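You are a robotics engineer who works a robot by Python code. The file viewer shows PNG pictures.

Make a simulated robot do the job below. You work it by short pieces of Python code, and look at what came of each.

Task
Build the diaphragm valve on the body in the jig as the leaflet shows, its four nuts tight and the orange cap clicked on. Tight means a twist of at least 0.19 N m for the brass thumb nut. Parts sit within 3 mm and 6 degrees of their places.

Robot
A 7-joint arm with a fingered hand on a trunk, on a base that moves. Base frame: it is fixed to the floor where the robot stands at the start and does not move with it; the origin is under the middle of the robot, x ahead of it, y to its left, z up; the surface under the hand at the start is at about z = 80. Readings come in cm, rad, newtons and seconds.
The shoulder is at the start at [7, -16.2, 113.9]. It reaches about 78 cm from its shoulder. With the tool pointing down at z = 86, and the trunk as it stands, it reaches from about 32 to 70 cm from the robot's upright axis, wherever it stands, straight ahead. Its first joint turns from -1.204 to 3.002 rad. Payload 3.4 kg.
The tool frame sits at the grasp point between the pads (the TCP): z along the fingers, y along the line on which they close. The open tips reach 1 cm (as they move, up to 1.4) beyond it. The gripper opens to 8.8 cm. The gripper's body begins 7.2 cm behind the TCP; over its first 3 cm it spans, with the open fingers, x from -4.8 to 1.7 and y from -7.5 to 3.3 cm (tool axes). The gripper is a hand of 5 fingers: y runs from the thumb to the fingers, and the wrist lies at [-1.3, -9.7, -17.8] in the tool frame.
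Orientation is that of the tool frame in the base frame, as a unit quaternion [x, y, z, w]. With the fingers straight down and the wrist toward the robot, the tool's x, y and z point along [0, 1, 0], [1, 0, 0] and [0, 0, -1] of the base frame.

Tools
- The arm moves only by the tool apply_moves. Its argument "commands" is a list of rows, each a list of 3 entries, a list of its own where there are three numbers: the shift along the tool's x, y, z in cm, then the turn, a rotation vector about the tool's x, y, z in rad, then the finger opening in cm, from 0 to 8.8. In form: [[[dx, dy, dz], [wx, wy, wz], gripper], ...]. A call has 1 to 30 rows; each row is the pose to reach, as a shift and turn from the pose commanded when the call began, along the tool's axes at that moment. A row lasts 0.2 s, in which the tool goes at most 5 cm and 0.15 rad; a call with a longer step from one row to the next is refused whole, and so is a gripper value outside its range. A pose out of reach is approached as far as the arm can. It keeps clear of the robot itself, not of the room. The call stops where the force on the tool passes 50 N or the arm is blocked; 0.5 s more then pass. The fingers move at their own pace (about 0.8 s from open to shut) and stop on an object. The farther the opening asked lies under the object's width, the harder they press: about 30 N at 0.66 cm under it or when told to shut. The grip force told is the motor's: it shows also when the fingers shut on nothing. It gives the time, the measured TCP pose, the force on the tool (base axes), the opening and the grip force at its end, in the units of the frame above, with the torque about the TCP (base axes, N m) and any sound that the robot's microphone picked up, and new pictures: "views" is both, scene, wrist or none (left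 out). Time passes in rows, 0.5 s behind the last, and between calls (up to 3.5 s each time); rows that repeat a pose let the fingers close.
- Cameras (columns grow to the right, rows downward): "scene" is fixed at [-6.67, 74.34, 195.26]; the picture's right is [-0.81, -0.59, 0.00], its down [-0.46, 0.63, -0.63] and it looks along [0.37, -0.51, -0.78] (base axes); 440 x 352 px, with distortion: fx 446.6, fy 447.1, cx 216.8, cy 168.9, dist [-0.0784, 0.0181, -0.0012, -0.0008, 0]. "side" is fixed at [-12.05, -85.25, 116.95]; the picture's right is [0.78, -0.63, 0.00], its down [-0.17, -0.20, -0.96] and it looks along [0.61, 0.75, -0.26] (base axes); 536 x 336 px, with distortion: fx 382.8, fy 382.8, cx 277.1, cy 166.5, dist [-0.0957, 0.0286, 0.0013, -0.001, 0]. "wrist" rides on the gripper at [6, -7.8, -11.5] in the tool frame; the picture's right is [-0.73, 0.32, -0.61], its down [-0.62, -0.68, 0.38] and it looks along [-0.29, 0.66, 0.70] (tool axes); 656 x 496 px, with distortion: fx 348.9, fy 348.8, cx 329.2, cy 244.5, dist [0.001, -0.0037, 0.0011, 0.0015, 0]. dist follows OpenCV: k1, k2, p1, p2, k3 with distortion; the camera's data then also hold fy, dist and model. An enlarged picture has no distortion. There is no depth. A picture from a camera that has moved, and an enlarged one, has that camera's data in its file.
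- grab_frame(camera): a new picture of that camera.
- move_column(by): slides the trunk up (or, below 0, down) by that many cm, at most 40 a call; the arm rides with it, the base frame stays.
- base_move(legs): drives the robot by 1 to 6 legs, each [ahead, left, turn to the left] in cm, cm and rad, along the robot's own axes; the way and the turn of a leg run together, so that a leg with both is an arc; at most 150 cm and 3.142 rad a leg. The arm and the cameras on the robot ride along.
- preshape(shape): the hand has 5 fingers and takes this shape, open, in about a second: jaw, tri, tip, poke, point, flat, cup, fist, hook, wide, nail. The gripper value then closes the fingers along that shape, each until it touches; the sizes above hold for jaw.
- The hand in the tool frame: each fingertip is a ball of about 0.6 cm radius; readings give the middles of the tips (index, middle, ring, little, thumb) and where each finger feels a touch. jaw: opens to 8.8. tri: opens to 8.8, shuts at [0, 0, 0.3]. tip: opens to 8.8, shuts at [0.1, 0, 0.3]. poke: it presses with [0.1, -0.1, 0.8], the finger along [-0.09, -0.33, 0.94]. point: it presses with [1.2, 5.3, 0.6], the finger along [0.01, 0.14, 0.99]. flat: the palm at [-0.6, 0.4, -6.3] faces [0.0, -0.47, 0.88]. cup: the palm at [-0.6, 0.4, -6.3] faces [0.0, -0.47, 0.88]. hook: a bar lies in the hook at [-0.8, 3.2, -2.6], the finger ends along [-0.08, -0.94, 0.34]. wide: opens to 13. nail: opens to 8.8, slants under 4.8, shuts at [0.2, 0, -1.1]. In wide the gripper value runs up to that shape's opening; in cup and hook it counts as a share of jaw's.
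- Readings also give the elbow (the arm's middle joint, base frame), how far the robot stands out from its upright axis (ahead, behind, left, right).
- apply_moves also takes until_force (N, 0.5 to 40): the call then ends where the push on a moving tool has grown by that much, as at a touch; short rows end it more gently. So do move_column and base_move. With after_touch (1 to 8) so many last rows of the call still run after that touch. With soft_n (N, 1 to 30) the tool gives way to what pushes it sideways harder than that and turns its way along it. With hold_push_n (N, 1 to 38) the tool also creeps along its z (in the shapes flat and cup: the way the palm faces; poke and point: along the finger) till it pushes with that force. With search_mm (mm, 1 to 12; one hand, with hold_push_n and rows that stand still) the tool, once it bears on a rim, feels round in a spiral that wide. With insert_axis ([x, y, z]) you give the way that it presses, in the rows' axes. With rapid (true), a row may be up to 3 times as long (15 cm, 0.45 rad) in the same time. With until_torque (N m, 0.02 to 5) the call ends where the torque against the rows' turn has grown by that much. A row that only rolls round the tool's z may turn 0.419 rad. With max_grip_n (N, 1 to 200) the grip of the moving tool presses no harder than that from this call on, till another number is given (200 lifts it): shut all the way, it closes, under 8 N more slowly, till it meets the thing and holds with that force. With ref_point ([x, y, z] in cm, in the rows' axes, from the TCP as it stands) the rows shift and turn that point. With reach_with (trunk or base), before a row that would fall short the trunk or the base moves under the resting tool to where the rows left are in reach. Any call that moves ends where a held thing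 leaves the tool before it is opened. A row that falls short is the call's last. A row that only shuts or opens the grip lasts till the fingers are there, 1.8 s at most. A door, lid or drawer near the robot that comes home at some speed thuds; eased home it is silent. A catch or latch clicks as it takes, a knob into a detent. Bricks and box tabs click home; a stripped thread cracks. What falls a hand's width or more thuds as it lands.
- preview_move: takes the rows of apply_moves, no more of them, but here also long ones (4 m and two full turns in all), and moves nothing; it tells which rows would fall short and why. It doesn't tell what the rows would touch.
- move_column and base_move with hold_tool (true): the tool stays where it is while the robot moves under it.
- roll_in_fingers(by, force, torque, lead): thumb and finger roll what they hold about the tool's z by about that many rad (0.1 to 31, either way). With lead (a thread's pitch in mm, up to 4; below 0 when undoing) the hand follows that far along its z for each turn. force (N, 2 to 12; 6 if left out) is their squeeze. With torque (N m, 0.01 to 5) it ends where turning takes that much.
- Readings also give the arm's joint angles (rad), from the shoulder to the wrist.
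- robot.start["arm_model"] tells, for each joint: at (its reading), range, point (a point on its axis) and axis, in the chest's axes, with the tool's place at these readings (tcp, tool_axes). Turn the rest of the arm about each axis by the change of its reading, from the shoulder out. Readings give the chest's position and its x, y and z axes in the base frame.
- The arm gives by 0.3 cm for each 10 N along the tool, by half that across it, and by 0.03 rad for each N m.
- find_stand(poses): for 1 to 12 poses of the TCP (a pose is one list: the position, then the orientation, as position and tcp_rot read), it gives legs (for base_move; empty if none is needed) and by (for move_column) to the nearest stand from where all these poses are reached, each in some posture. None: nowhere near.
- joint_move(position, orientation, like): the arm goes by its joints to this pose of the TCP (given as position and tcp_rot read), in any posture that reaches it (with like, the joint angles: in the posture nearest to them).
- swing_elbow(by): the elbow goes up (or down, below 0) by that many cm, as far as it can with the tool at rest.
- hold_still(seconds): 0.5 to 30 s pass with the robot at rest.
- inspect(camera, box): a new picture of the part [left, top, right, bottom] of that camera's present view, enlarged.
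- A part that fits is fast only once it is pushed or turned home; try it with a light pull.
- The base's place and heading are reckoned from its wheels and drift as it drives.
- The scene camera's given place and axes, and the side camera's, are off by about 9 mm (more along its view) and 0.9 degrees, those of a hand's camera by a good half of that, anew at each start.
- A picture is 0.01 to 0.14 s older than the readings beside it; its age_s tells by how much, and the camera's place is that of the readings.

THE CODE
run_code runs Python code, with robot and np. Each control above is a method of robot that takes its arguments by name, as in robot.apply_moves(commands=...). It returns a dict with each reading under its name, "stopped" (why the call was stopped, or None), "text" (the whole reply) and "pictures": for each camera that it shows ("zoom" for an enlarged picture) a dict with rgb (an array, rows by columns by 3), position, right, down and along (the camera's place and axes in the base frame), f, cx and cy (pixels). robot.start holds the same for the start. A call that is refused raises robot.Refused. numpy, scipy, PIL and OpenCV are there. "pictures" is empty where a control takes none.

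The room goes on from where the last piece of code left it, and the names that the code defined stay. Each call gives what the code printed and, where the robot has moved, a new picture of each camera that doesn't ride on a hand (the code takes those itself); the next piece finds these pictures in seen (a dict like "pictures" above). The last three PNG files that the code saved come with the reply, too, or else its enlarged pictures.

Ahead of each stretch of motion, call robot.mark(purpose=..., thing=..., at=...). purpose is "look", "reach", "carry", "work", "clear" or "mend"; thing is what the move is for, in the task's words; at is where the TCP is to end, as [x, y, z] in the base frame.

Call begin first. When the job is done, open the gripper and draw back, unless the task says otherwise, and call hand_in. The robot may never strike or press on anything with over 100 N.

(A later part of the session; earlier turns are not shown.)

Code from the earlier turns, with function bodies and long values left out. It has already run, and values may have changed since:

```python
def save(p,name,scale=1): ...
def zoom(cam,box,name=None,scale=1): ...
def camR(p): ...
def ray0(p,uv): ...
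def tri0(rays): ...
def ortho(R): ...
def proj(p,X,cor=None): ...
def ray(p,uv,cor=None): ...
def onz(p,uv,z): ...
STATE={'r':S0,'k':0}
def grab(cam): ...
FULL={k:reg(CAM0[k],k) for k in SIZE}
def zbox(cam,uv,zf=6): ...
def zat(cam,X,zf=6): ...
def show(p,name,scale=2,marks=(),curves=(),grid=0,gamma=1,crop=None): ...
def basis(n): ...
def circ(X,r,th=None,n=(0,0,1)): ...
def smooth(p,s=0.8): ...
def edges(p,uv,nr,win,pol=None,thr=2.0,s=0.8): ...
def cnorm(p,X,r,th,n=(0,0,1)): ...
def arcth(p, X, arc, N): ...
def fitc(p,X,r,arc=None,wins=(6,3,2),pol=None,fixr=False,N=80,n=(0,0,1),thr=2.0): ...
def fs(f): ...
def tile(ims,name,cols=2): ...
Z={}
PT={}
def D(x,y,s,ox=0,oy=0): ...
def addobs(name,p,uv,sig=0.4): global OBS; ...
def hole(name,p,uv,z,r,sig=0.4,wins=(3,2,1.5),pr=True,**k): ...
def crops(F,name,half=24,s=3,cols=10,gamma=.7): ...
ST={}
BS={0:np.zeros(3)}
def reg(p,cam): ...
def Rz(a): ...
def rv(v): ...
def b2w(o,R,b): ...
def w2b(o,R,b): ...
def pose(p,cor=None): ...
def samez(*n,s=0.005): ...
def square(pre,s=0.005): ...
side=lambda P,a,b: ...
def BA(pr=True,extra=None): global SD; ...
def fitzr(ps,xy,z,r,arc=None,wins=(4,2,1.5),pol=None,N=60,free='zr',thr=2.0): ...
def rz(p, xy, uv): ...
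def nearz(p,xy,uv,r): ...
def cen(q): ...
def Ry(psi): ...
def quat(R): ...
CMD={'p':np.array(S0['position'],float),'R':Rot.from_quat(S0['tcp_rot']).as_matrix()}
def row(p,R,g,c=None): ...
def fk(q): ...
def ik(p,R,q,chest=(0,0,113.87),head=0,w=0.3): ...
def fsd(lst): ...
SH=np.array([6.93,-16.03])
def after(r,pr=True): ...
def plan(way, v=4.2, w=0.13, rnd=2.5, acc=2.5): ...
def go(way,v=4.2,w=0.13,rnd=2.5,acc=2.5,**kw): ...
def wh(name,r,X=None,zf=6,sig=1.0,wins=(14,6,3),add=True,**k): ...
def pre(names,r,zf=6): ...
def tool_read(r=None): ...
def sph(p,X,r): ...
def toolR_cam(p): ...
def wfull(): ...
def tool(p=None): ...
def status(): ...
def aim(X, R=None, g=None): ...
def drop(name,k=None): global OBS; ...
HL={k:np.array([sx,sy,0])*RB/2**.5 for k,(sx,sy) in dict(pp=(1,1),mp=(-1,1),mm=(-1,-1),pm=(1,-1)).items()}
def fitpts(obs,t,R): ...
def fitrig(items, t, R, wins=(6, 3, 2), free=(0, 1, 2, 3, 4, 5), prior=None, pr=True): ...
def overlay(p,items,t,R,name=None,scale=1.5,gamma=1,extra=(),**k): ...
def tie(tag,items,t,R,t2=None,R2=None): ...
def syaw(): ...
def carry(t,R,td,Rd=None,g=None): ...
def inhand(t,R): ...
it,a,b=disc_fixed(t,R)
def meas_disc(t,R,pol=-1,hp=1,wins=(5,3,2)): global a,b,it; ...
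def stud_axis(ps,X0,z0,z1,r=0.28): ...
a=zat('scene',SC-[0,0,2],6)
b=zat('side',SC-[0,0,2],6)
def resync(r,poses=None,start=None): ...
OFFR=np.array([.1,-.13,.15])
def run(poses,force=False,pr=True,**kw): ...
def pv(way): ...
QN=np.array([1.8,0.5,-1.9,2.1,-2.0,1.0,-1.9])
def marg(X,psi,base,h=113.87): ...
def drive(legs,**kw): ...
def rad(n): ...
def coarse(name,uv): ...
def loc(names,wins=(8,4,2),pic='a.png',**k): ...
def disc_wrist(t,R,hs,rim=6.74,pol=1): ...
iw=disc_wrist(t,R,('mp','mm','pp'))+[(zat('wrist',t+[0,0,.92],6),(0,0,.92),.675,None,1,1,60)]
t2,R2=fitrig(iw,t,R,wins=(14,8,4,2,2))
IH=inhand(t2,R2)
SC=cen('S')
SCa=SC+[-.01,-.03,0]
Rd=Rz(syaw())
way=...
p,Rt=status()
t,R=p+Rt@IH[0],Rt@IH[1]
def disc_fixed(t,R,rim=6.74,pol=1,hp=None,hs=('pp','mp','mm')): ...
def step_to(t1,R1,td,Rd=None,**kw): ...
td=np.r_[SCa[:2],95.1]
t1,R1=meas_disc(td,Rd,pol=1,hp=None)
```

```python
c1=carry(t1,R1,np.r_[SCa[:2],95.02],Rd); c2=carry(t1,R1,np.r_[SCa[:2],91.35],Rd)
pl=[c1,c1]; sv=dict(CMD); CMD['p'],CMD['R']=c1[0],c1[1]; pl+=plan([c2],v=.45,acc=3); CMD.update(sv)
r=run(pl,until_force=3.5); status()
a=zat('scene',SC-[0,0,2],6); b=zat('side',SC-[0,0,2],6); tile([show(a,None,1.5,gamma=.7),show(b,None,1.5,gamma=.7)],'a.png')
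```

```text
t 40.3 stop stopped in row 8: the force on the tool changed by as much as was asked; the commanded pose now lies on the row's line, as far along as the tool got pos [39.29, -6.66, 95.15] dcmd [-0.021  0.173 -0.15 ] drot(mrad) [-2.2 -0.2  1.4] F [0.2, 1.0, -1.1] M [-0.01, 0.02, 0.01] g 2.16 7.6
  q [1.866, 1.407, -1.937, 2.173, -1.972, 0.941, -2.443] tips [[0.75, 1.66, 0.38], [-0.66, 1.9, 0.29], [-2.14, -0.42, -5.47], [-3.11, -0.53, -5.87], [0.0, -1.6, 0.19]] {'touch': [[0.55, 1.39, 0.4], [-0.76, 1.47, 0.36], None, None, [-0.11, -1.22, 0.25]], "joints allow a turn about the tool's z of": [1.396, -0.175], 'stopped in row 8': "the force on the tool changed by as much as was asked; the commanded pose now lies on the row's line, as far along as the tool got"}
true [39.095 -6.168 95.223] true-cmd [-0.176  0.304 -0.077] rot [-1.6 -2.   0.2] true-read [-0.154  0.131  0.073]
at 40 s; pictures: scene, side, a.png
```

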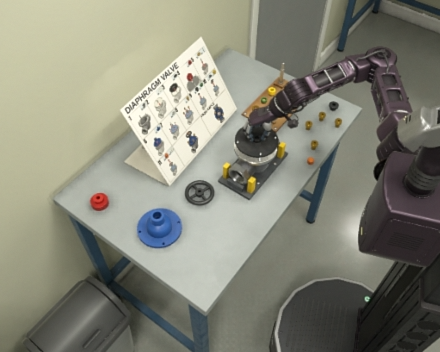

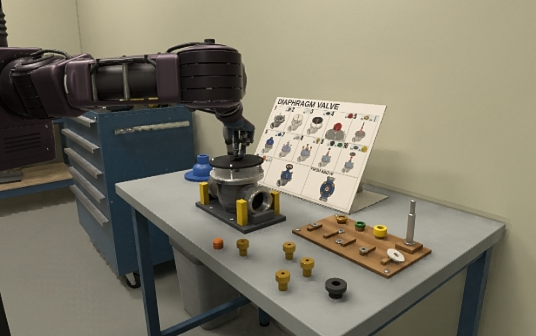

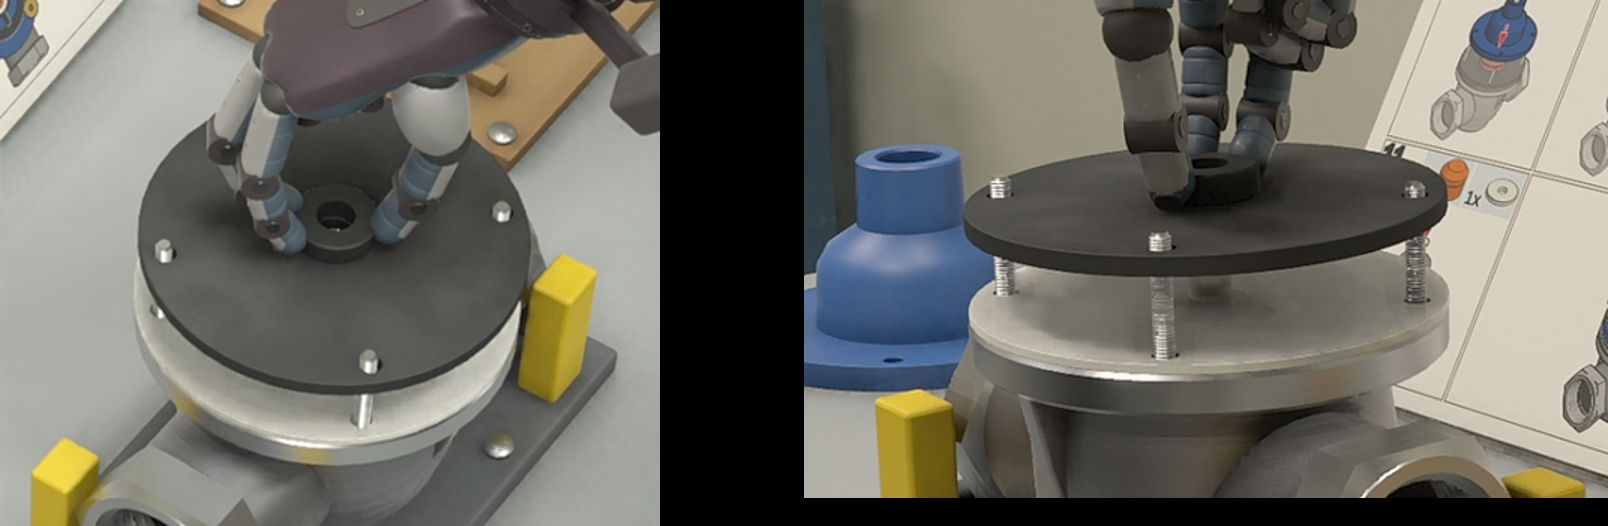

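```python
r=go([(np.r_[CMD['p'][:2],CMD['p'][2]-2.65],CMD['R'],0)],v=.4,acc=2,until_force=5); status()
a=zat('scene',SC-[0,0,2],6); b=zat('side',SC-[0,0,2],6); tile([show(a,None,1.5,gamma=.7),show(b,None,1.5,gamma=.7)],'a.png')
```

```text
t 42.8 stop stopped in row 8: the force on the tool changed by as much as was asked; the commanded pose now lies on the row's line, as far along as the tool got pos [39.24, -6.66, 92.85] dcmd [-0.071  0.173 -0.15 ] drot(mrad) [-2.2 -0.2  1.4] F [1.0, -0.3, 1.3] M [0.01, 0.01, 0.02] g 2.15 8.2
  q [1.801, 1.398, -1.96, 2.166, -2.053, 0.883, -2.402] tips [[0.75, 1.66, 0.38], [-0.66, 1.9, 0.29], [-2.14, -0.42, -5.47], [-3.11, -0.53, -5.87], [0.0, -1.6, 0.19]] {'touch': [[0.54, 1.37, 0.41], [-0.73, 1.43, 0.27], None, None, [0.03, -1.4, 0.39]], "joints allow a turn about the tool's z of": [1.571, -0.175], 'stopped in row 8': "the force on the tool changed by as much as was asked; the commanded pose now lies on the row's line, as far along as the tool got"}
true [39.221 -6.269 92.706] true-cmd [-0.049  0.203 -0.294] rot [-2.  -3.3  1.5] true-read [ 0.022  0.03  -0.144]
at 43 s; pictures: scene, side, a.png
```

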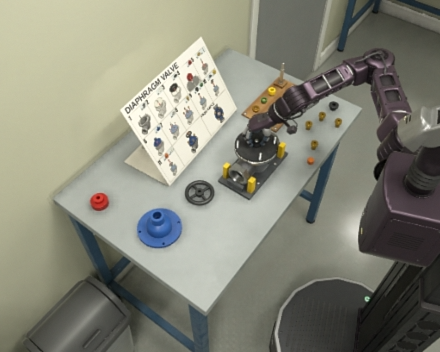

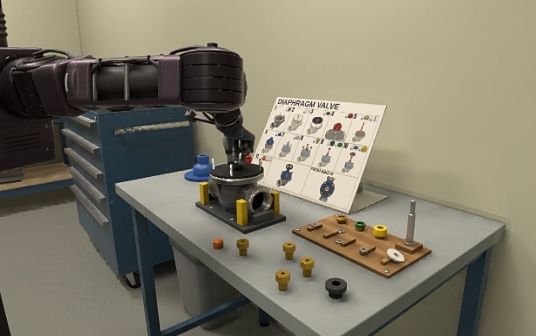

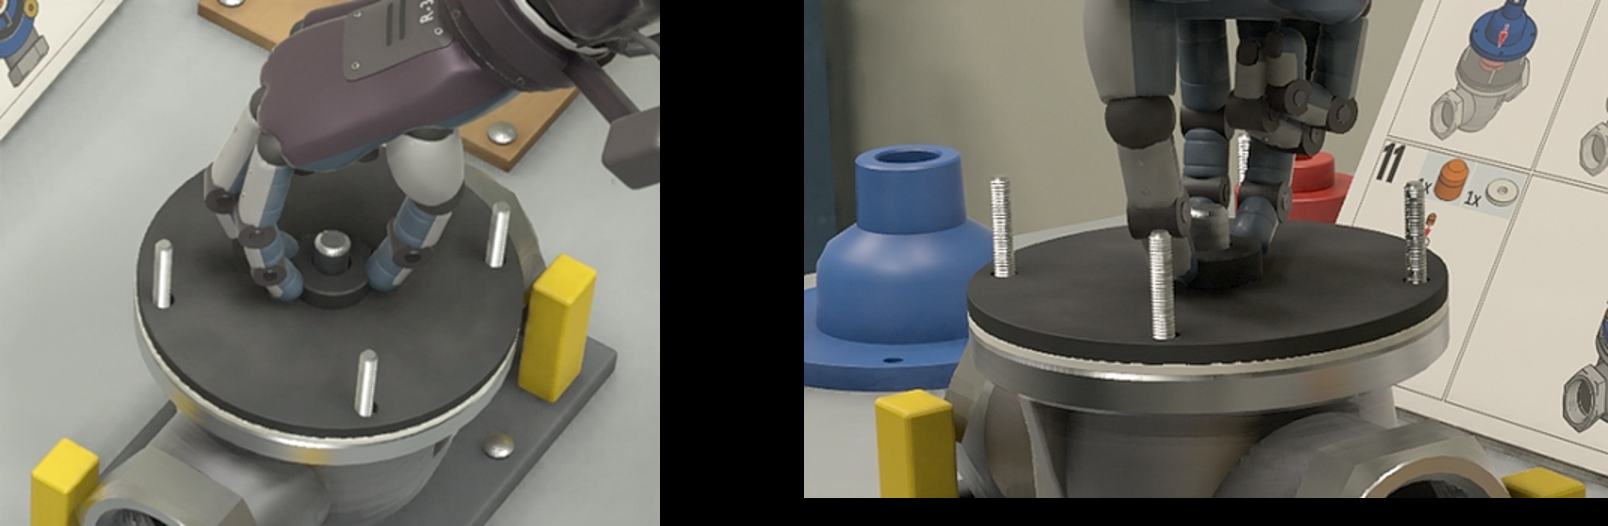

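```python
for nm,(u1,u2) in dict(TL=((120,110),(277,97)),TR=((202,37),(387,105)),BR=((237,108),(349,213))).items(): print(nm,tri0([ray(FULL['scene'],u1),ray(FULL['side'],u2)])[0])
print('BL',onz(FULL['scene'],(171,185),80))
def release(g,way,v=2.5,n=1,**kw):
    p0=CMD['p'].copy(); R0=CMD['R']; CMD['g']=g
    return run([(p0,R0,g)]*n+plan(way,v=v,rnd=1.5,acc=2),**kw)
robot.mark(purpose='clear',thing='black diaphragm',at=[39.3,-6.3,100])
r=release(3.8,[(CMD['p']+[0,0,3],CMD['R'],4.0),(CMD['p']+[0,0,7.5],Ry(15),5.0)]); status()
a=zat('scene',SC-[0,0,2],6); b=zat('side',SC-[0,0,2],6); Z['blackon','scene']=a; Z['blackon','side']=b
tile([show(a,None,1.5,gamma=.7),show(b,None,1.5,gamma=.7)],'a.png'); show(wfull(),'b.png',1.4,marks=[proj(wfull(),PT['S'+k]) for k in HL])
```

```text
TL [ 71.944  17.36  106.357]
TR [ 74.788 -24.866 106.401]
BR [ 60.056 -25.917  80.45 ]
BL [57.034 15.562 80.   ]
t 45.1 stop None pos [39.3, -6.72, 100.11] dcmd [-0.011  0.113 -0.39 ] drot(mrad) [ 3.2 -2.4  4.8] F [0.9, 0.7, 1.1] M [0.01, -0.01, 0.02] g 4.93 0.0
  q [1.932, 1.353, -1.819, 2.231, -1.993, 1.241, -2.108] tips [[0.82, 3.18, 0.44], [-0.66, 3.17, 0.38], [-2.08, -0.6, -4.78], [-3.02, -0.69, -5.18], [0.03, -3.23, 0.21]] {"joints allow a turn about the tool's z of": [0.873, -0.524]}
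true [ 39.188  -6.265 100.142] true-cmd [-0.083  0.207 -0.358] rot [ 3.7 -2.9  2.9] true-read [-0.071  0.094  0.032]
at 45 s; pictures: scene, side, a.png, b.png
```

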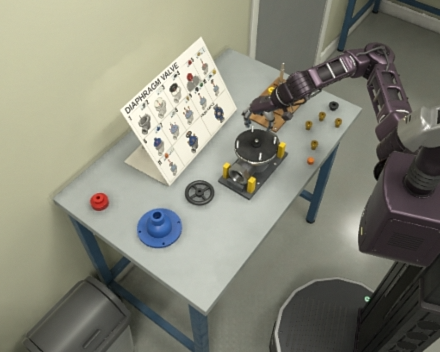

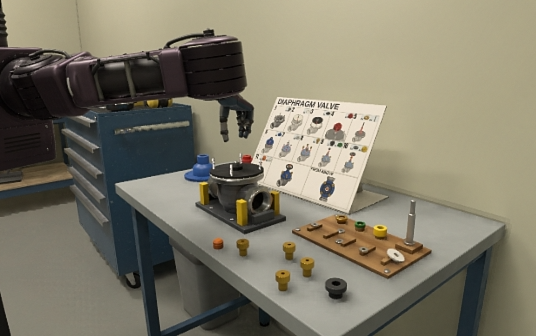

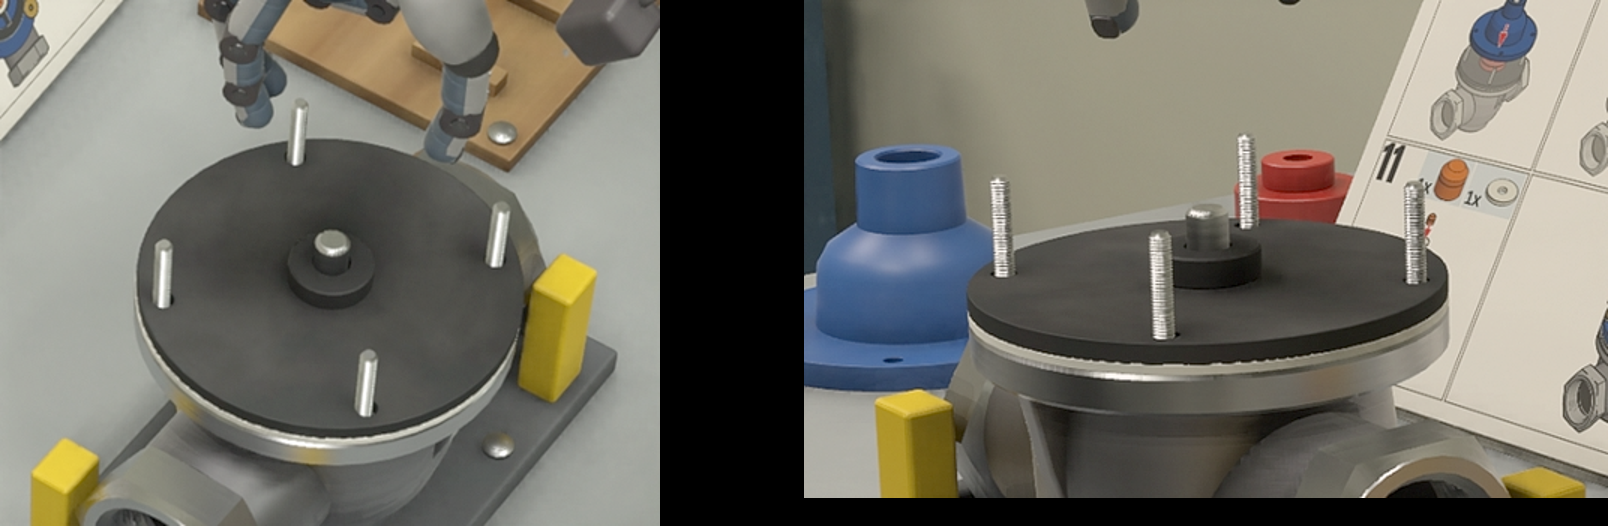

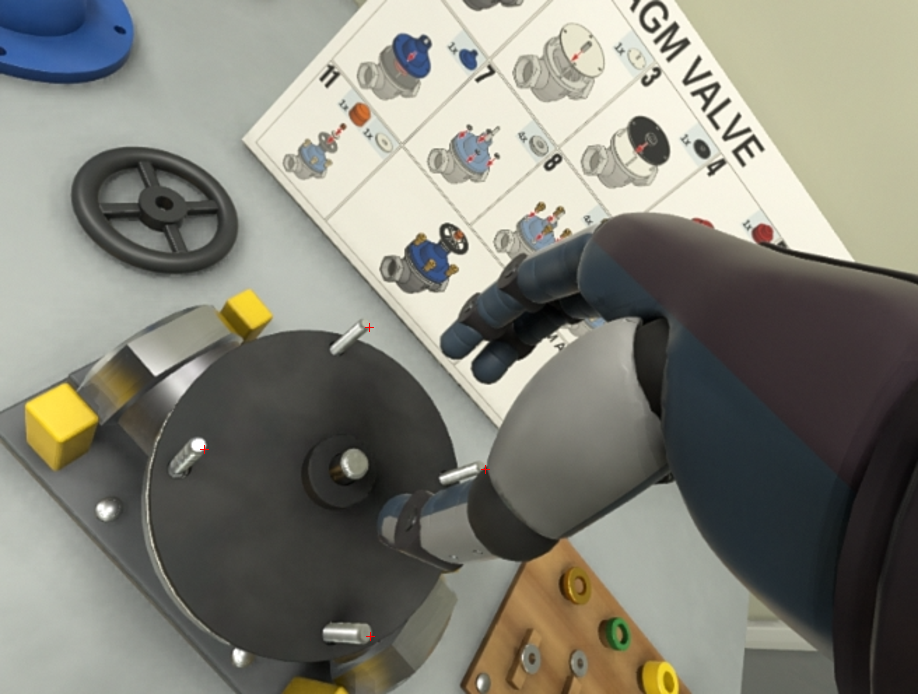

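```python
PT['pin']=SC+[0,0,-.75]
ims=[]
for n in ('Spp','Smp','Smm','Spm','pin'):
    p=zat('wrist',PT[n]-[0,0,.3],6); Z[n,'w1']=p; u,v=proj(p,PT[n]); ims.append(show(p,None,2,marks=[(u,v)],crop=(u-140,v-100,u+90,v+100),grid=20)); print(n,u,v)
tile(ims,'a.png',3)
F=[wh(n,rad(n),pol=1,wins=(12,5,2)) for n in ('wheel','Bmm','Bpm' if 'Bpm' in PT else 'Bmm','brass','green','w1','w2')]
crops(F,'b.png',half=30,s=3,cols=7)
```

```text
Spp 342.100921173495 238.98863544616586
Smp 338.01838229074633 241.64791164646135
Smm 346.2015467902955 251.5912229469577
Spm 345.91584041924256 245.08567997488962
pin 342.68424578820844 243.95113429570415
wheel X=[47.472 12.926 81.169] r=0.548 rms=0.09 n=73 d [-0.069  0.235  0.   ]
Bmm X=[45.687 25.533 80.747] r=0.376 rms=0.13 n=37 d [-0.064  0.241  0.   ]
Bmm X=[45.687 25.533 80.747] r=0.376 rms=0.13 n=37 d [-0.064  0.24   0.   ]
brass X=[ 53.706 -28.656  81.96 ] r=0.747 rms=0.12 n=68 d [-0.084  0.237  0.   ]
green X=[ 53.714 -34.167  82.161] r=0.747 rms=0.07 n=60 d [-0.085  0.246  0.   ]
w1 X=[ 46.282 -27.166  81.765] r=0.357 rms=0.07 n=70 d [-0.078  0.236  0.   ]
w2 X=[ 49.587 -32.16   80.96 ] r=0.356 rms=0.07 n=61 d [-0.081  0.241  0.   ]
at 45 s; pictures: a.png, b.png
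```

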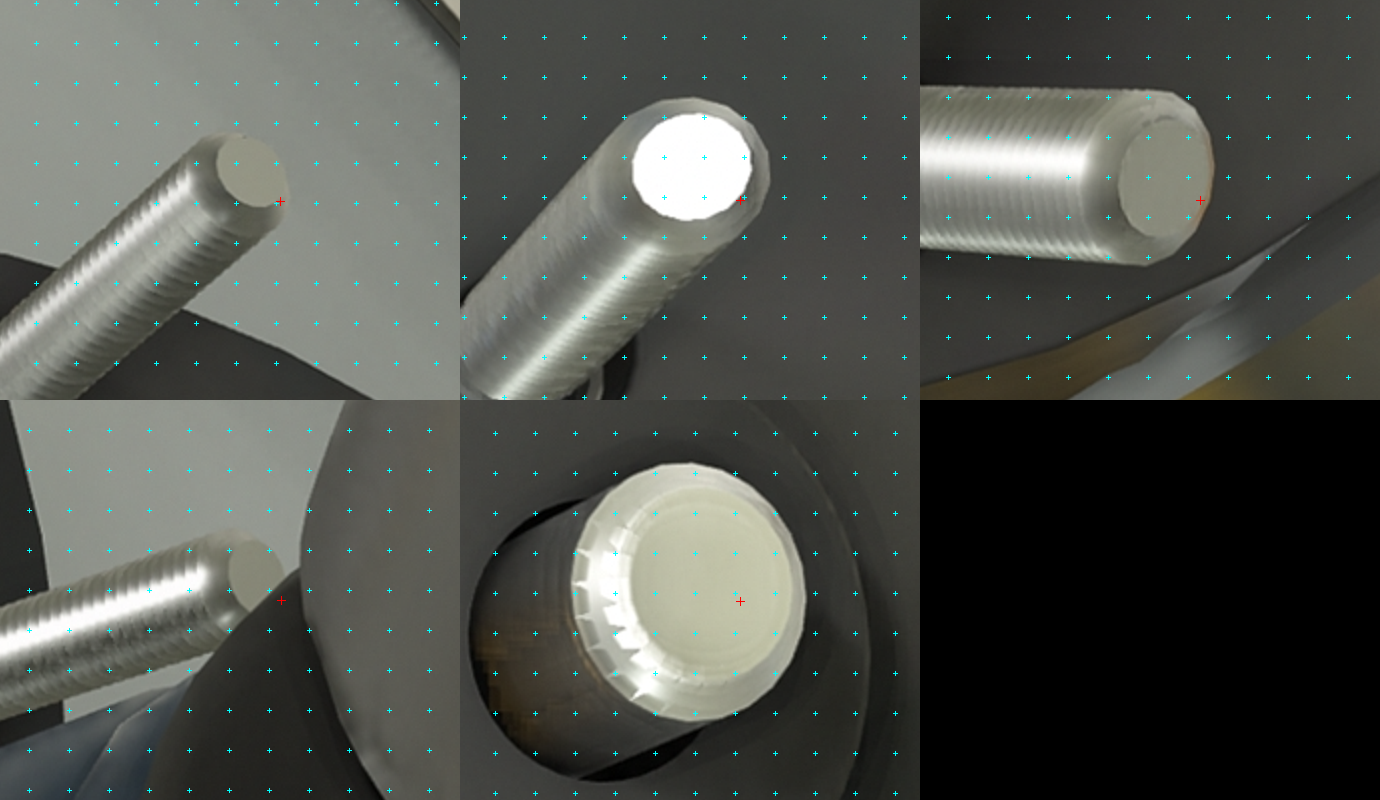

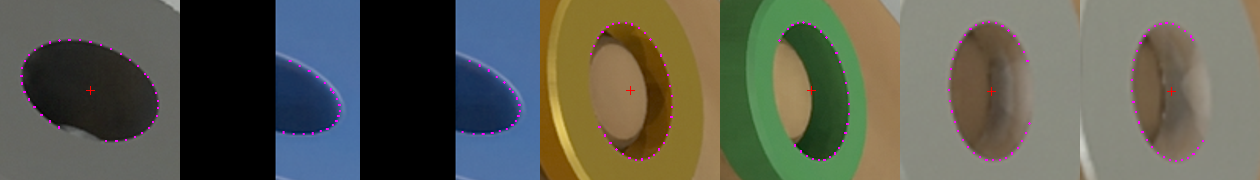

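```python
STSIG=np.array([.0015]*3+[.1]*3)
for n,(x,y) in dict(Spp=(252,171),Smp=(232,166),Smm=(242,177),Spm=(257,175),pin=(250,184)).items():
    p=Z[n,'w1']; u,v=proj(p,PT[n]); uv=np.array([int((u-140)*2)+x+.5,int((v-100)*2)+y+.5])/2-.5
    if n in('Smp','Smm','Spp'):
        f=fitc(p,onz(p,uv,PT[n][2]),.19,wins=(3,2)); print(n,fs(f),f['uv']-uv)
    addobs(n,p,uv,1. if n!='Spm' else 2.)
addobs('pin',Z['blackon','scene'],D(332,242,1.5),.7); addobs('pin',Z['blackon','side'],D(1207,208,1.5,804),.7)
BA(); SC=cen('S'); print(SC,np.degrees(syaw()),PT['pin'],ST[STATE['k']])
for k in HL: X,r_,m=stud_axis([Z['blackon','scene'],Z['blackon','side']],PT['S'+k],92,94.0); print(k,X-PT['S'+k][:2],r_,m)
def leg_to(x,y,h):
    x0,y0,h0=STATE['r']['robot x, y, heading']; d=np.array([x-x0,y-y0]); dh=h-h0
    v=Rz(-(h0+dh/2))[:2,:2]@d*(1 if abs(dh)<1e-3 else (dh/2)/np.sin(dh/2)); return [float(v[0]),float(v[1]),float(dh)]
print(leg_to(-1,12,.8))
for psi in (10,25,35): print(psi,marg([70.4,34.3,82.5],psi,(-1,12,.8)),marg([66,32,95],psi,(-1,12,.8)),ik([70.4,34.3,82.5],Ry(psi),QN,chest=np.array([-1,12,113.87]),head=.8)[3])
```

```text
Spp X=[43.659 -1.94  94.365] r=0.199 rms=0.16 n=61 [-0.42   0.162]
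Smp X=[35.268 -1.958 94.364] r=0.200 rms=0.19 n=80 [-0.1   0.13]
Smm X=[ 35.295 -10.357  94.365] r=0.207 rms=0.36 n=52 [ 2.079 -0.518]
cost 35.6 nobs 240
scene [-9.089 -9.268 -3.711 -0.573 -0.265 -1.16 ] +- [0.92  1.75  1.911 0.264 0.239 0.363]
side [ 7.115  0.155  9.513  0.607 -0.041  1.414] +- [0.87  2.315 1.047 0.232 0.311 0.236]
wrist [1.339 1.94  0.778 0.059 0.337 0.123] +- [1.666 1.277 1.798 0.202 0.155 0.24 ]
base 1 [-0.072  0.296  0.004]
[39.532 -6.302 94.389] 0.03991639467642248 [39.543 -6.352 93.569] [-0.001 -0.001 -0.     0.012 -0.081 -0.027]
pp [ 0.024 -0.052] 0.28512131698560633 0.13502476107612216
mp [-0.027 -0.085] 0.2553729788294315 0.05596708481162767
mm [-0.008 -0.063] 0.27586565545263386 0.05011533139336392
numpy/_core/fromnumeric.py:3860: RuntimeWarning: Mean of empty slice.
  return _methods._mean(a, axis=axis, dtype=dtype,
numpy/_core/_methods.py:144: RuntimeWarning: invalid value encountered in scalar divide
  ret = ret.dtype.type(ret / rcount)
pm [49393.736 67188.433] 250.44890827534496 nan
[13.965320695657077, 0.7942343180019168, 0.45200000000000007]
10 0.56 0.30 [ 45.238  12.246 108.805]
25 0.66 0.41 [ 45.525  10.532 108.619]
35 0.33 0.48 [ 45.568  10.044 108.455]
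at 45 s; pictures: none, as the robot has not moved
```

```python
robot.mark(purpose='reach',thing='red compressor',at=[70.4,34.3,82.8])
def drive(legs,**kw):
    off=np.array(STATE['r']['position'])-CMD['p']; h0=STATE['r']['robot x, y, heading'][2]
    r=robot.base_move(legs=legs,**kw)
    b=max(BS)+1; BS[b]=BS[STATE['b']].copy(); STATE['b']=b
    if not kw.get('hold_tool'):
        CMD['R']=Rz(r['robot x, y, heading'][2]-h0)@CMD['R']
    CMD['p']=np.array(r['position'])+OFFR
    after(r); print(r['robot x, y, heading'],r['chest position'],r['elbow']); return r
r=drive([leg_to(-1,12,.8)]); status()
show(wfull(),'a.png',1.5,marks=[proj(wfull(),PT[n]) for n in PT if n[0] in 'Br' or n=='wheel'])
```

```text
t 46.8 stop None pos [50.03, 23.72, 100.33] dcmd [-0.1   0.13 -0.15] drot(mrad) [2.7 1.  2.1] F [0.6, 0.6, 0.8] M [-0.01, 0.01, 0.02] g 4.96 0.1
  q [1.934, 1.351, -1.819, 2.232, -1.991, 1.248, -2.1] tips [[0.82, 3.18, 0.44], [-0.66, 3.17, 0.38], [-2.08, -0.6, -4.78], [-3.02, -0.69, -5.18], [0.03, -3.23, 0.21]] 
[-1.2, 11.62, 0.775] [-0.91, 11.47, 114.16] [42.56, -9.49, 116.98]
true [ 50.024  24.31  100.132] true-cmd [ 0.048  0.389 -0.348] rot [ 4.4 -1.9  1.4] true-read [ 0.149  0.259 -0.198]
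at 47 s; pictures: scene, side, a.png
```

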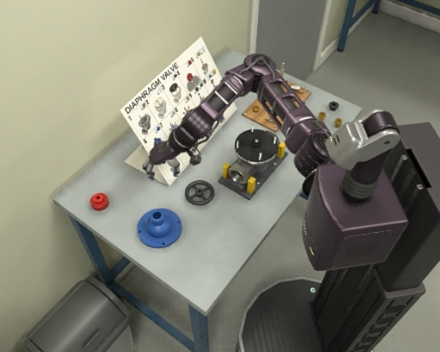

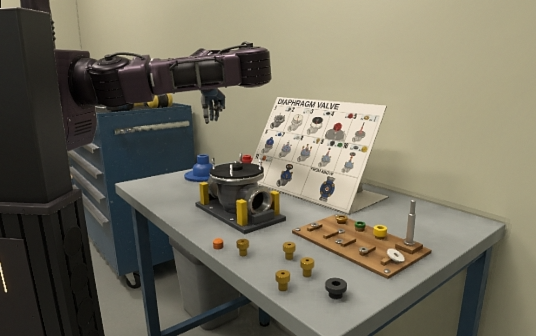

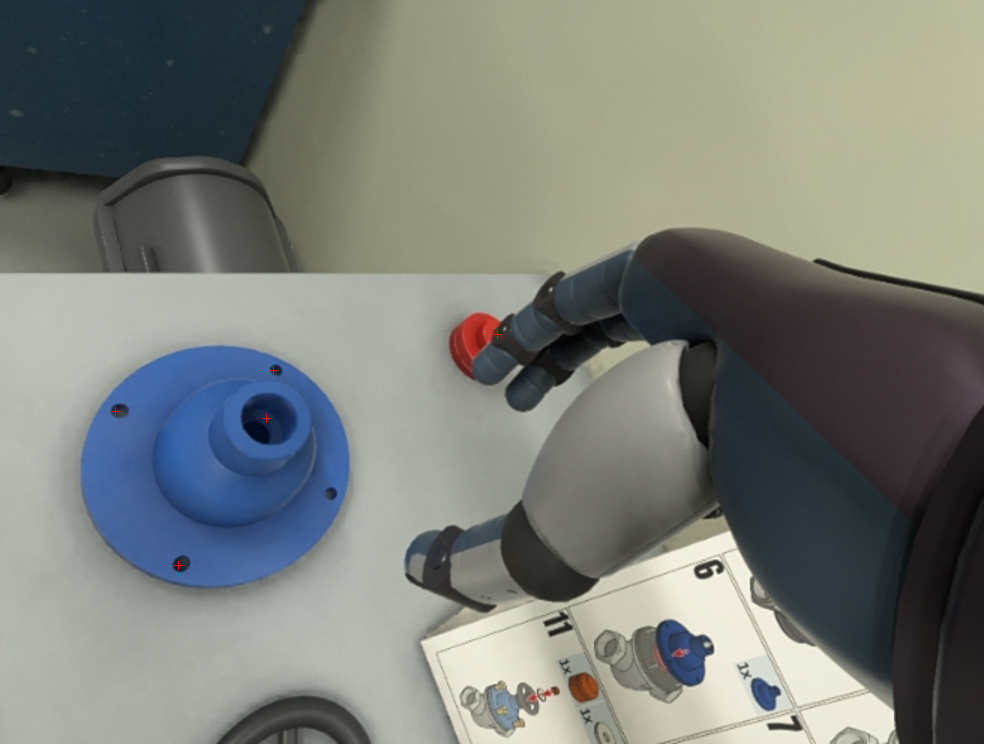

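```python
PT['Bpm']=PT['Bpp']+PT['Bmm']-PT['Bmp']; square('B')
loc(['Bmp','Bmm','Bpp','Bpm'],wins=(20,8,3,2),pic=None); status()
PSI=25; X=PT['red']
r=go([aim([66.5,32.8,92.5],Ry(PSI),5.2),aim(np.r_[X[:2],86.2],Ry(PSI),5.2)],v=3.8,acc=3); status()
loc(['red'],wins=(30,10,4,2),pic=None); status(); print(PT['red'])
show(wfull(),'a.png',1.3,marks=[proj(wfull(),PT['red'])])
```

```text
Bmp X=[44.855 33.566 80.768] r=0.392 rms=0.40 n=73 d [ 0.183 -0.005  0.   ]
Bmm X=[45.939 25.297 80.768] r=0.380 rms=0.37 n=72 d [0.148 0.019 0.   ]
Bpp X=[53.132 34.644 80.768] r=0.382 rms=0.28 n=80 d [ 0.182 -0.041  0.   ]
Bpm X=[54.201 26.366 80.768] r=0.382 rms=0.36 n=77 d [ 0.133 -0.025  0.   ]
cost 36.9 nobs 248
scene [-9.05  -9.278 -3.71  -0.568 -0.261 -1.14 ] +- [0.916 1.737 1.906 0.262 0.239 0.362]
side [ 7.059  0.187  9.471  0.603 -0.045  1.425] +- [0.862 2.313 1.04  0.231 0.311 0.236]
wrist [1.306 1.97  0.735 0.062 0.338 0.122] +- [1.658 1.267 1.792 0.202 0.155 0.24 ]
base 1 [-0.07   0.294  0.004]
base 2 [-0.114  0.243  0.008]
station [ 0.    -0.     0.    -0.001  0.002  0.049]
true [ 49.869  24.307 100.186] true-cmd [ 0.049  0.39  -0.294] rot [ 4.5 -2.1  1.4] true-read [ 0.15   0.261 -0.144]
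t 49.2 stop None pos [70.94, 33.91, 86.21] dcmd [ 0.157  0.408 -0.284] drot(mrad) [2.  5.1 3.7] F [-0.2, 0.2, -0.1] M [-0.04, 0.01, -0.01] g 5.16 0.1
  q [1.482, 0.717, -1.829, 0.915, -1.883, 0.766, -2.36] tips [[0.75, 3.11, 0.37], [-0.69, 3.21, 0.3], [-2.08, -0.6, -4.78], [-3.02, -0.69, -5.18], [-0.03, -3.21, 0.15]] {"joints allow a turn about the tool's z of": [0.873, -0.175]}
true [70.554 34.4   86.03 ] true-cmd [ 0.165  0.4   -0.464] rot [-2.   3.5  2.2] true-read [ 0.011 -0.009 -0.18 ]
red X=[70.193 34.191 83.085] r=0.656 rms=0.11 n=80 d [-0.245 -0.2    0.   ]
cost 40.2 nobs 250
scene [-9.033 -9.016 -3.808 -0.574 -0.252 -1.057] +- [0.914 1.69  1.838 0.26  0.239 0.358]
side [ 6.902  0.203  9.551  0.549 -0.088  1.495] +- [0.857 2.229 1.033 0.223 0.31  0.232]
wrist [1.058 1.837 0.701 0.054 0.317 0.088] +- [1.602 1.222 1.739 0.202 0.154 0.239]
base 1 [-0.07   0.285  0.004]
base 2 [-0.001  0.307  0.009]
station [ 0.    -0.     0.     0.083  0.07   0.043]
true [70.704 34.585 86.103] true-cmd [ 0.23   0.495 -0.391] rot [-1.8  3.1  2.4] true-read [ 0.077  0.086 -0.107]
[70.366 34.368 83.118]
at 49 s; pictures: scene, side, a.png
```

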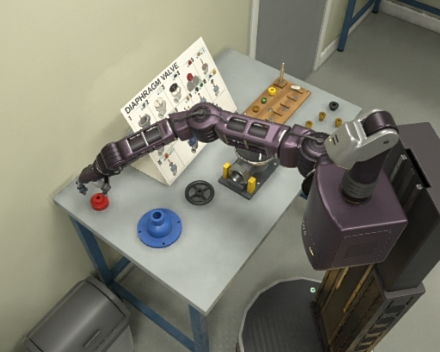

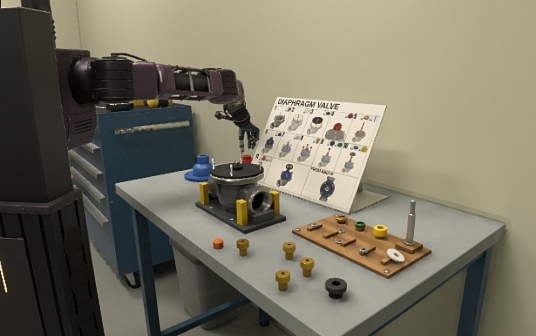

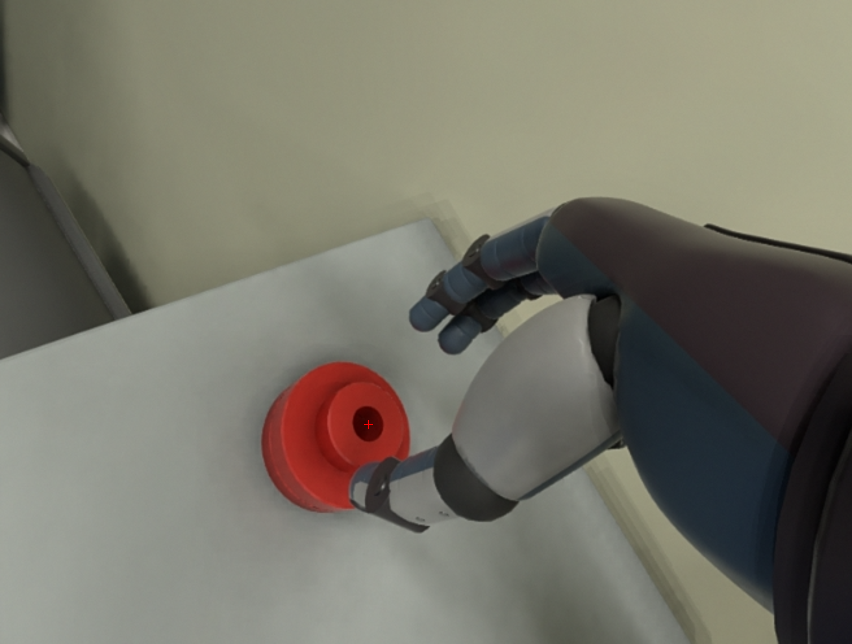

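```python
X=PT['red']; T=np.r_[X[:2],X[2]+.08]-0.08*Ry(PSI)[:,1]
r=go([aim(T+[0,0,1.0],Ry(PSI),4.6),aim(T,Ry(PSI),4.2)],v=.9,rnd=0,acc=2.5,until_force=3); status()
f=wh('red',.656,pol=1,wins=(30,10,4,2),add=False); p,Rt=tool(); print('red in tool',Rt.T@(f['X']-p))
tile([show(zat('scene',T,6),None,1.5),show(zat('wrist',T,3),None,1.1,gamma=.7)],'a.png')
```

```text
t 51.8 stop None pos [70.34, 33.61, 83.44] dcmd [-0.03   0.354 -0.149] drot(mrad) [1.  3.7 5.5] F [-0.2, 0.4, 0.2] M [0.05, -0.01, 0.0] g 4.07 0.2
  q [1.431, 0.721, -1.843, 0.932, -1.943, 0.709, -2.286] tips [[0.75, 2.65, 0.35], [-0.68, 2.75, 0.3], [-2.14, -0.58, -4.56], [-3.16, -0.77, -5.27], [0.01, -2.66, 0.31]] {"joints allow a turn about the tool's z of": [0.873, -0.175]}
true [70.005 34.235 83.252] true-cmd [-0.058  0.395 -0.337] rot [0.5 3.5 4.7] true-read [-0.025  0.041 -0.188]
red X=[70.261 34.34  83.118] r=0.657 rms=0.13 n=79 d [-0.106 -0.029  0.   ]
red in tool [-0.014  0.276  0.134]
at 52 s; pictures: scene, side, a.png
```

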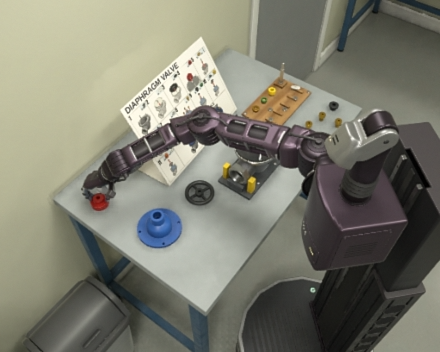

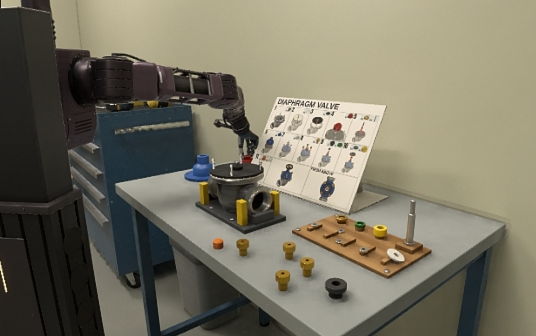

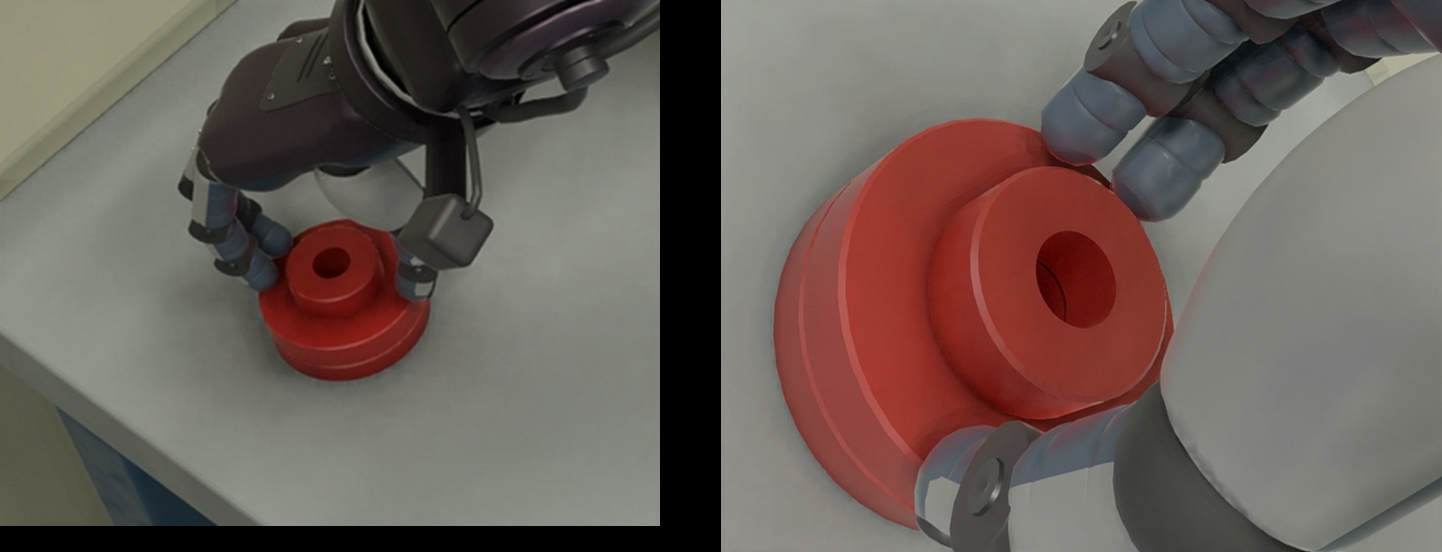

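```python
def rel(d,g=None): return (CMD['p']+CMD['R']@np.array(d,float),CMD['R'],CMD['g'] if g is None else g)
c=rel([0,.14,.14]); r=run([(c[0],c[1],3.6),(c[0],c[1],0),(c[0],c[1],0),(c[0],c[1],0)],max_grip_n=9); status()
tile([show(zat('scene',T,6),None,1.5),show(zat('wrist',T,3),None,1.1,gamma=.7)],'a.png')
```

```text
t 53.7 stop None pos [70.53, 33.67, 83.23] dcmd [ 0.032  0.356 -0.219] drot(mrad) [1.  3.7 5.5] F [-0.3, 0.7, -0.7] M [0.01, -0.02, -0.01] g 2.41 7.5
  q [1.424, 0.714, -1.841, 0.915, -1.934, 0.702, -2.299] tips [[0.82, 1.62, 0.23], [-0.73, 1.82, 0.31], [-2.17, -0.57, -5.27], [-3.01, -0.68, -5.76], [0.0, -1.99, 0.19]] {'mean force': [-0.24, -0.28, 0.04], 'touch': [[0.55, 1.17, 0.26], [-0.68, 1.35, 0.34], None, None, [-0.03, -1.53, 0.21]], "joints allow a turn about the tool's z of": [0.873, -0.349]}
true [70.159 34.349 82.968] true-cmd [-0.032  0.451 -0.481] rot [-1.5  3.2  5.3] true-read [-0.061  0.094 -0.262]
at 54 s; pictures: scene, side, a.png
```

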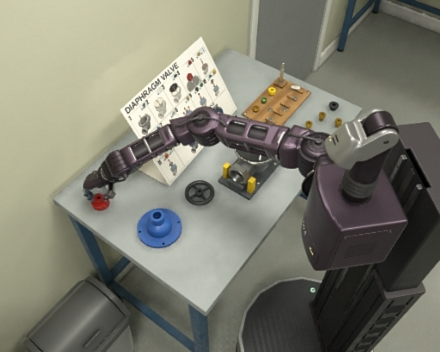

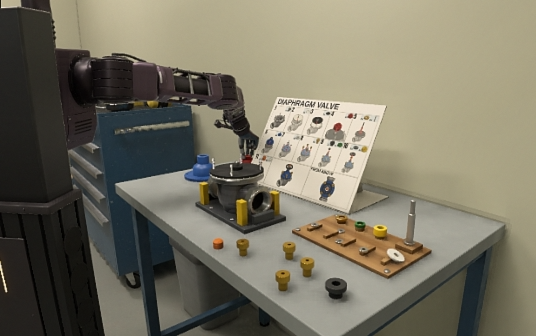

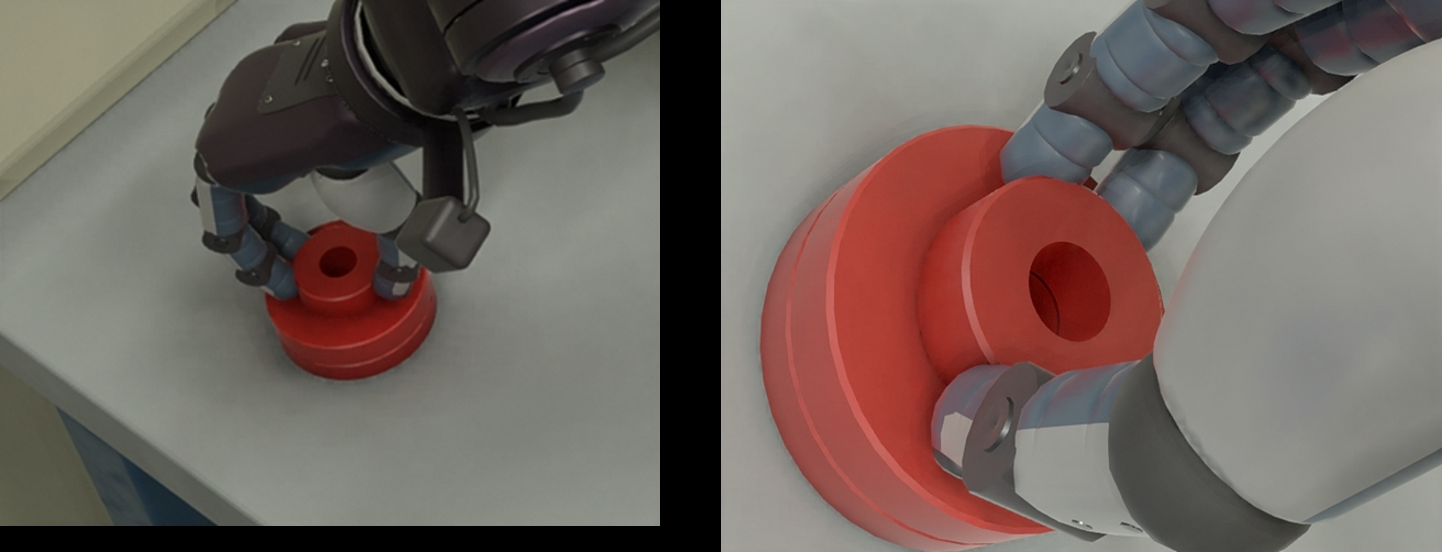

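```python
def basefor(sh,h): return tuple(np.r_[np.array(sh)-Rz(h)[:2,:2]@SH,h])
TL=[('body95',[39.5,-6.3,95],30),('body108',[39.5,-6.3,108],30),('spin',[53.7,-46.5,89],-25),('spinH',[53.7,-46.5,95],-25),('w2',[49.6,-32.3,82],0),('yel',[53.7,-39.8,82.5],-15),('nutA',[27.7,-25.7,82.5],20),('nutD',[25.9,-40.3,82.5],-5),('gland',[31.3,-47.5,82],-15),('cap',[25.3,-19.8,81.3],35),('wheel',[47.5,12.7,81.3],40)]
for sh,h in [((-3,-20),0),((-3,-20),.3),((-4,-22),.25)]:
    B=basefor(sh,h); print(np.round(B,2),' '.join('%s %s'%(n,marg(X,psi,B)) for n,X,psi in TL))
```

```text
[-9.93 -3.97  0.  ] body95 0.47 body108 0.42 spin 0.54 spinH 0.49 w2 0.67 yel 0.61 nutA 0.17 nutD 0.26 gland 0.50 cap 0.12 wheel 0.33
[-14.36  -6.73   0.3 ] body95 0.41 body108 0.33 spin 0.54 spinH 0.46 w2 0.69 yel 0.62 nutA 0.15 nutD 0.27 gland 0.42 cap 0.12 wheel 0.50
[-14.68  -8.18   0.25] body95 0.43 body108 0.36 spin 0.58 spinH 0.46 w2 0.72 yel 0.66 nutA 0.18 nutD 0.20 gland 0.38 cap 0.14 wheel 0.35
at 54 s; pictures: none, as the robot has not moved
```

```python
robot.mark(purpose='carry',thing='red compressor',at=[SC[0],SC[1],94.7])
B2=(-14.5,-7.5,.28)
def prestand(X,psi,B):
    x0,y0,h0=STATE['r']['robot x, y, heading']; v=Rz(h0-B[2])@(np.array(X,float)-[B[0],B[1],0])+[x0,y0,0]; return v,Ry(psi+np.degrees(h0-B[2]))
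v,Rv=prestand([SC[0]-.5,SC[1]+.5,100.8],32,B2); print(v)
r=go([(CMD['p']+[-.3,0,5],CMD['R'],0),([62,35,97],Ry(35),0),(v,Rv,0)],v=3.5,rnd=4,acc=3.5); status()
r=drive([leg_to(*B2)]); p,Rt=status()
a=zat('scene',SC+[0,0,2],5); b=zat('side',SC+[0,0,2],5)
tile([show(a,None,1.5),show(b,None,1.5)],'a.png'); show(wfull(),'b.png',1.4,marks=[proj(wfull(),PT[k]) for k in ('Spp','Smp','Smm','Spm','wheel','pin')])
```

```text
[ 45.11   38.533 100.8  ]
t 56.9 stop None pos [45.09, 38.79, 100.65] dcmd [-0.02   0.257 -0.15 ] drot(mrad) [-1.9  0.5  1.6] F [0.4, 0.2, -1.2] M [0.01, -0.03, -0.04] g 2.28 9.3
  q [1.876, 0.892, -1.801, 1.997, -1.904, 1.08, -2.194] tips [[0.69, 1.58, 0.43], [-0.84, 1.68, 0.27], [-2.11, -0.4, -5.52], [-3.11, -0.42, -5.89], [-0.01, -1.84, 0.2]] {'touch': [[0.5, 1.31, 0.38], [-0.69, 1.46, 0.27], None, None, [-0.03, -1.54, 0.2]], "joints allow a turn about the tool's z of": [1.745, -0.349]}
true [ 44.742  39.23  100.585] true-cmd [-0.013  0.344 -0.215] rot [-2.2 -0.5 -1.5] true-read [ 0.009  0.088 -0.065]
t 59.0 stop None pos [38.84, -4.64, 100.71] dcmd [-0.1   0.13 -0.15] drot(mrad) [ 1.9  3.5 -8.4] F [-0.1, 1.1, -0.9] M [0.0, 0.02, -0.02] g 2.28 8.9
  q [1.876, 0.894, -1.801, 1.995, -1.904, 1.079, -2.194] tips [[0.7, 1.49, 0.27], [-0.84, 1.68, 0.27], [-2.11, -0.4, -5.52], [-3.11, -0.42, -5.89], [-0.07, -2.01, 0.23]] {'touch': [[0.44, 1.16, 0.27], [-0.7, 1.39, 0.27], None, None, [-0.14, -1.41, 0.2]]}
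[-14.35, -7.85, 0.309] [-14.29, -7.53, 113.89] [23.6, -35.7, 119.78]
true [ 38.798  -4.161 100.61 ] true-cmd [-0.185  0.312 -0.25 ] rot [-1.1  2.  -9.8] true-read [-0.083  0.182 -0.1  ]
at 59 s; pictures: scene, side, a.png, b.png
```

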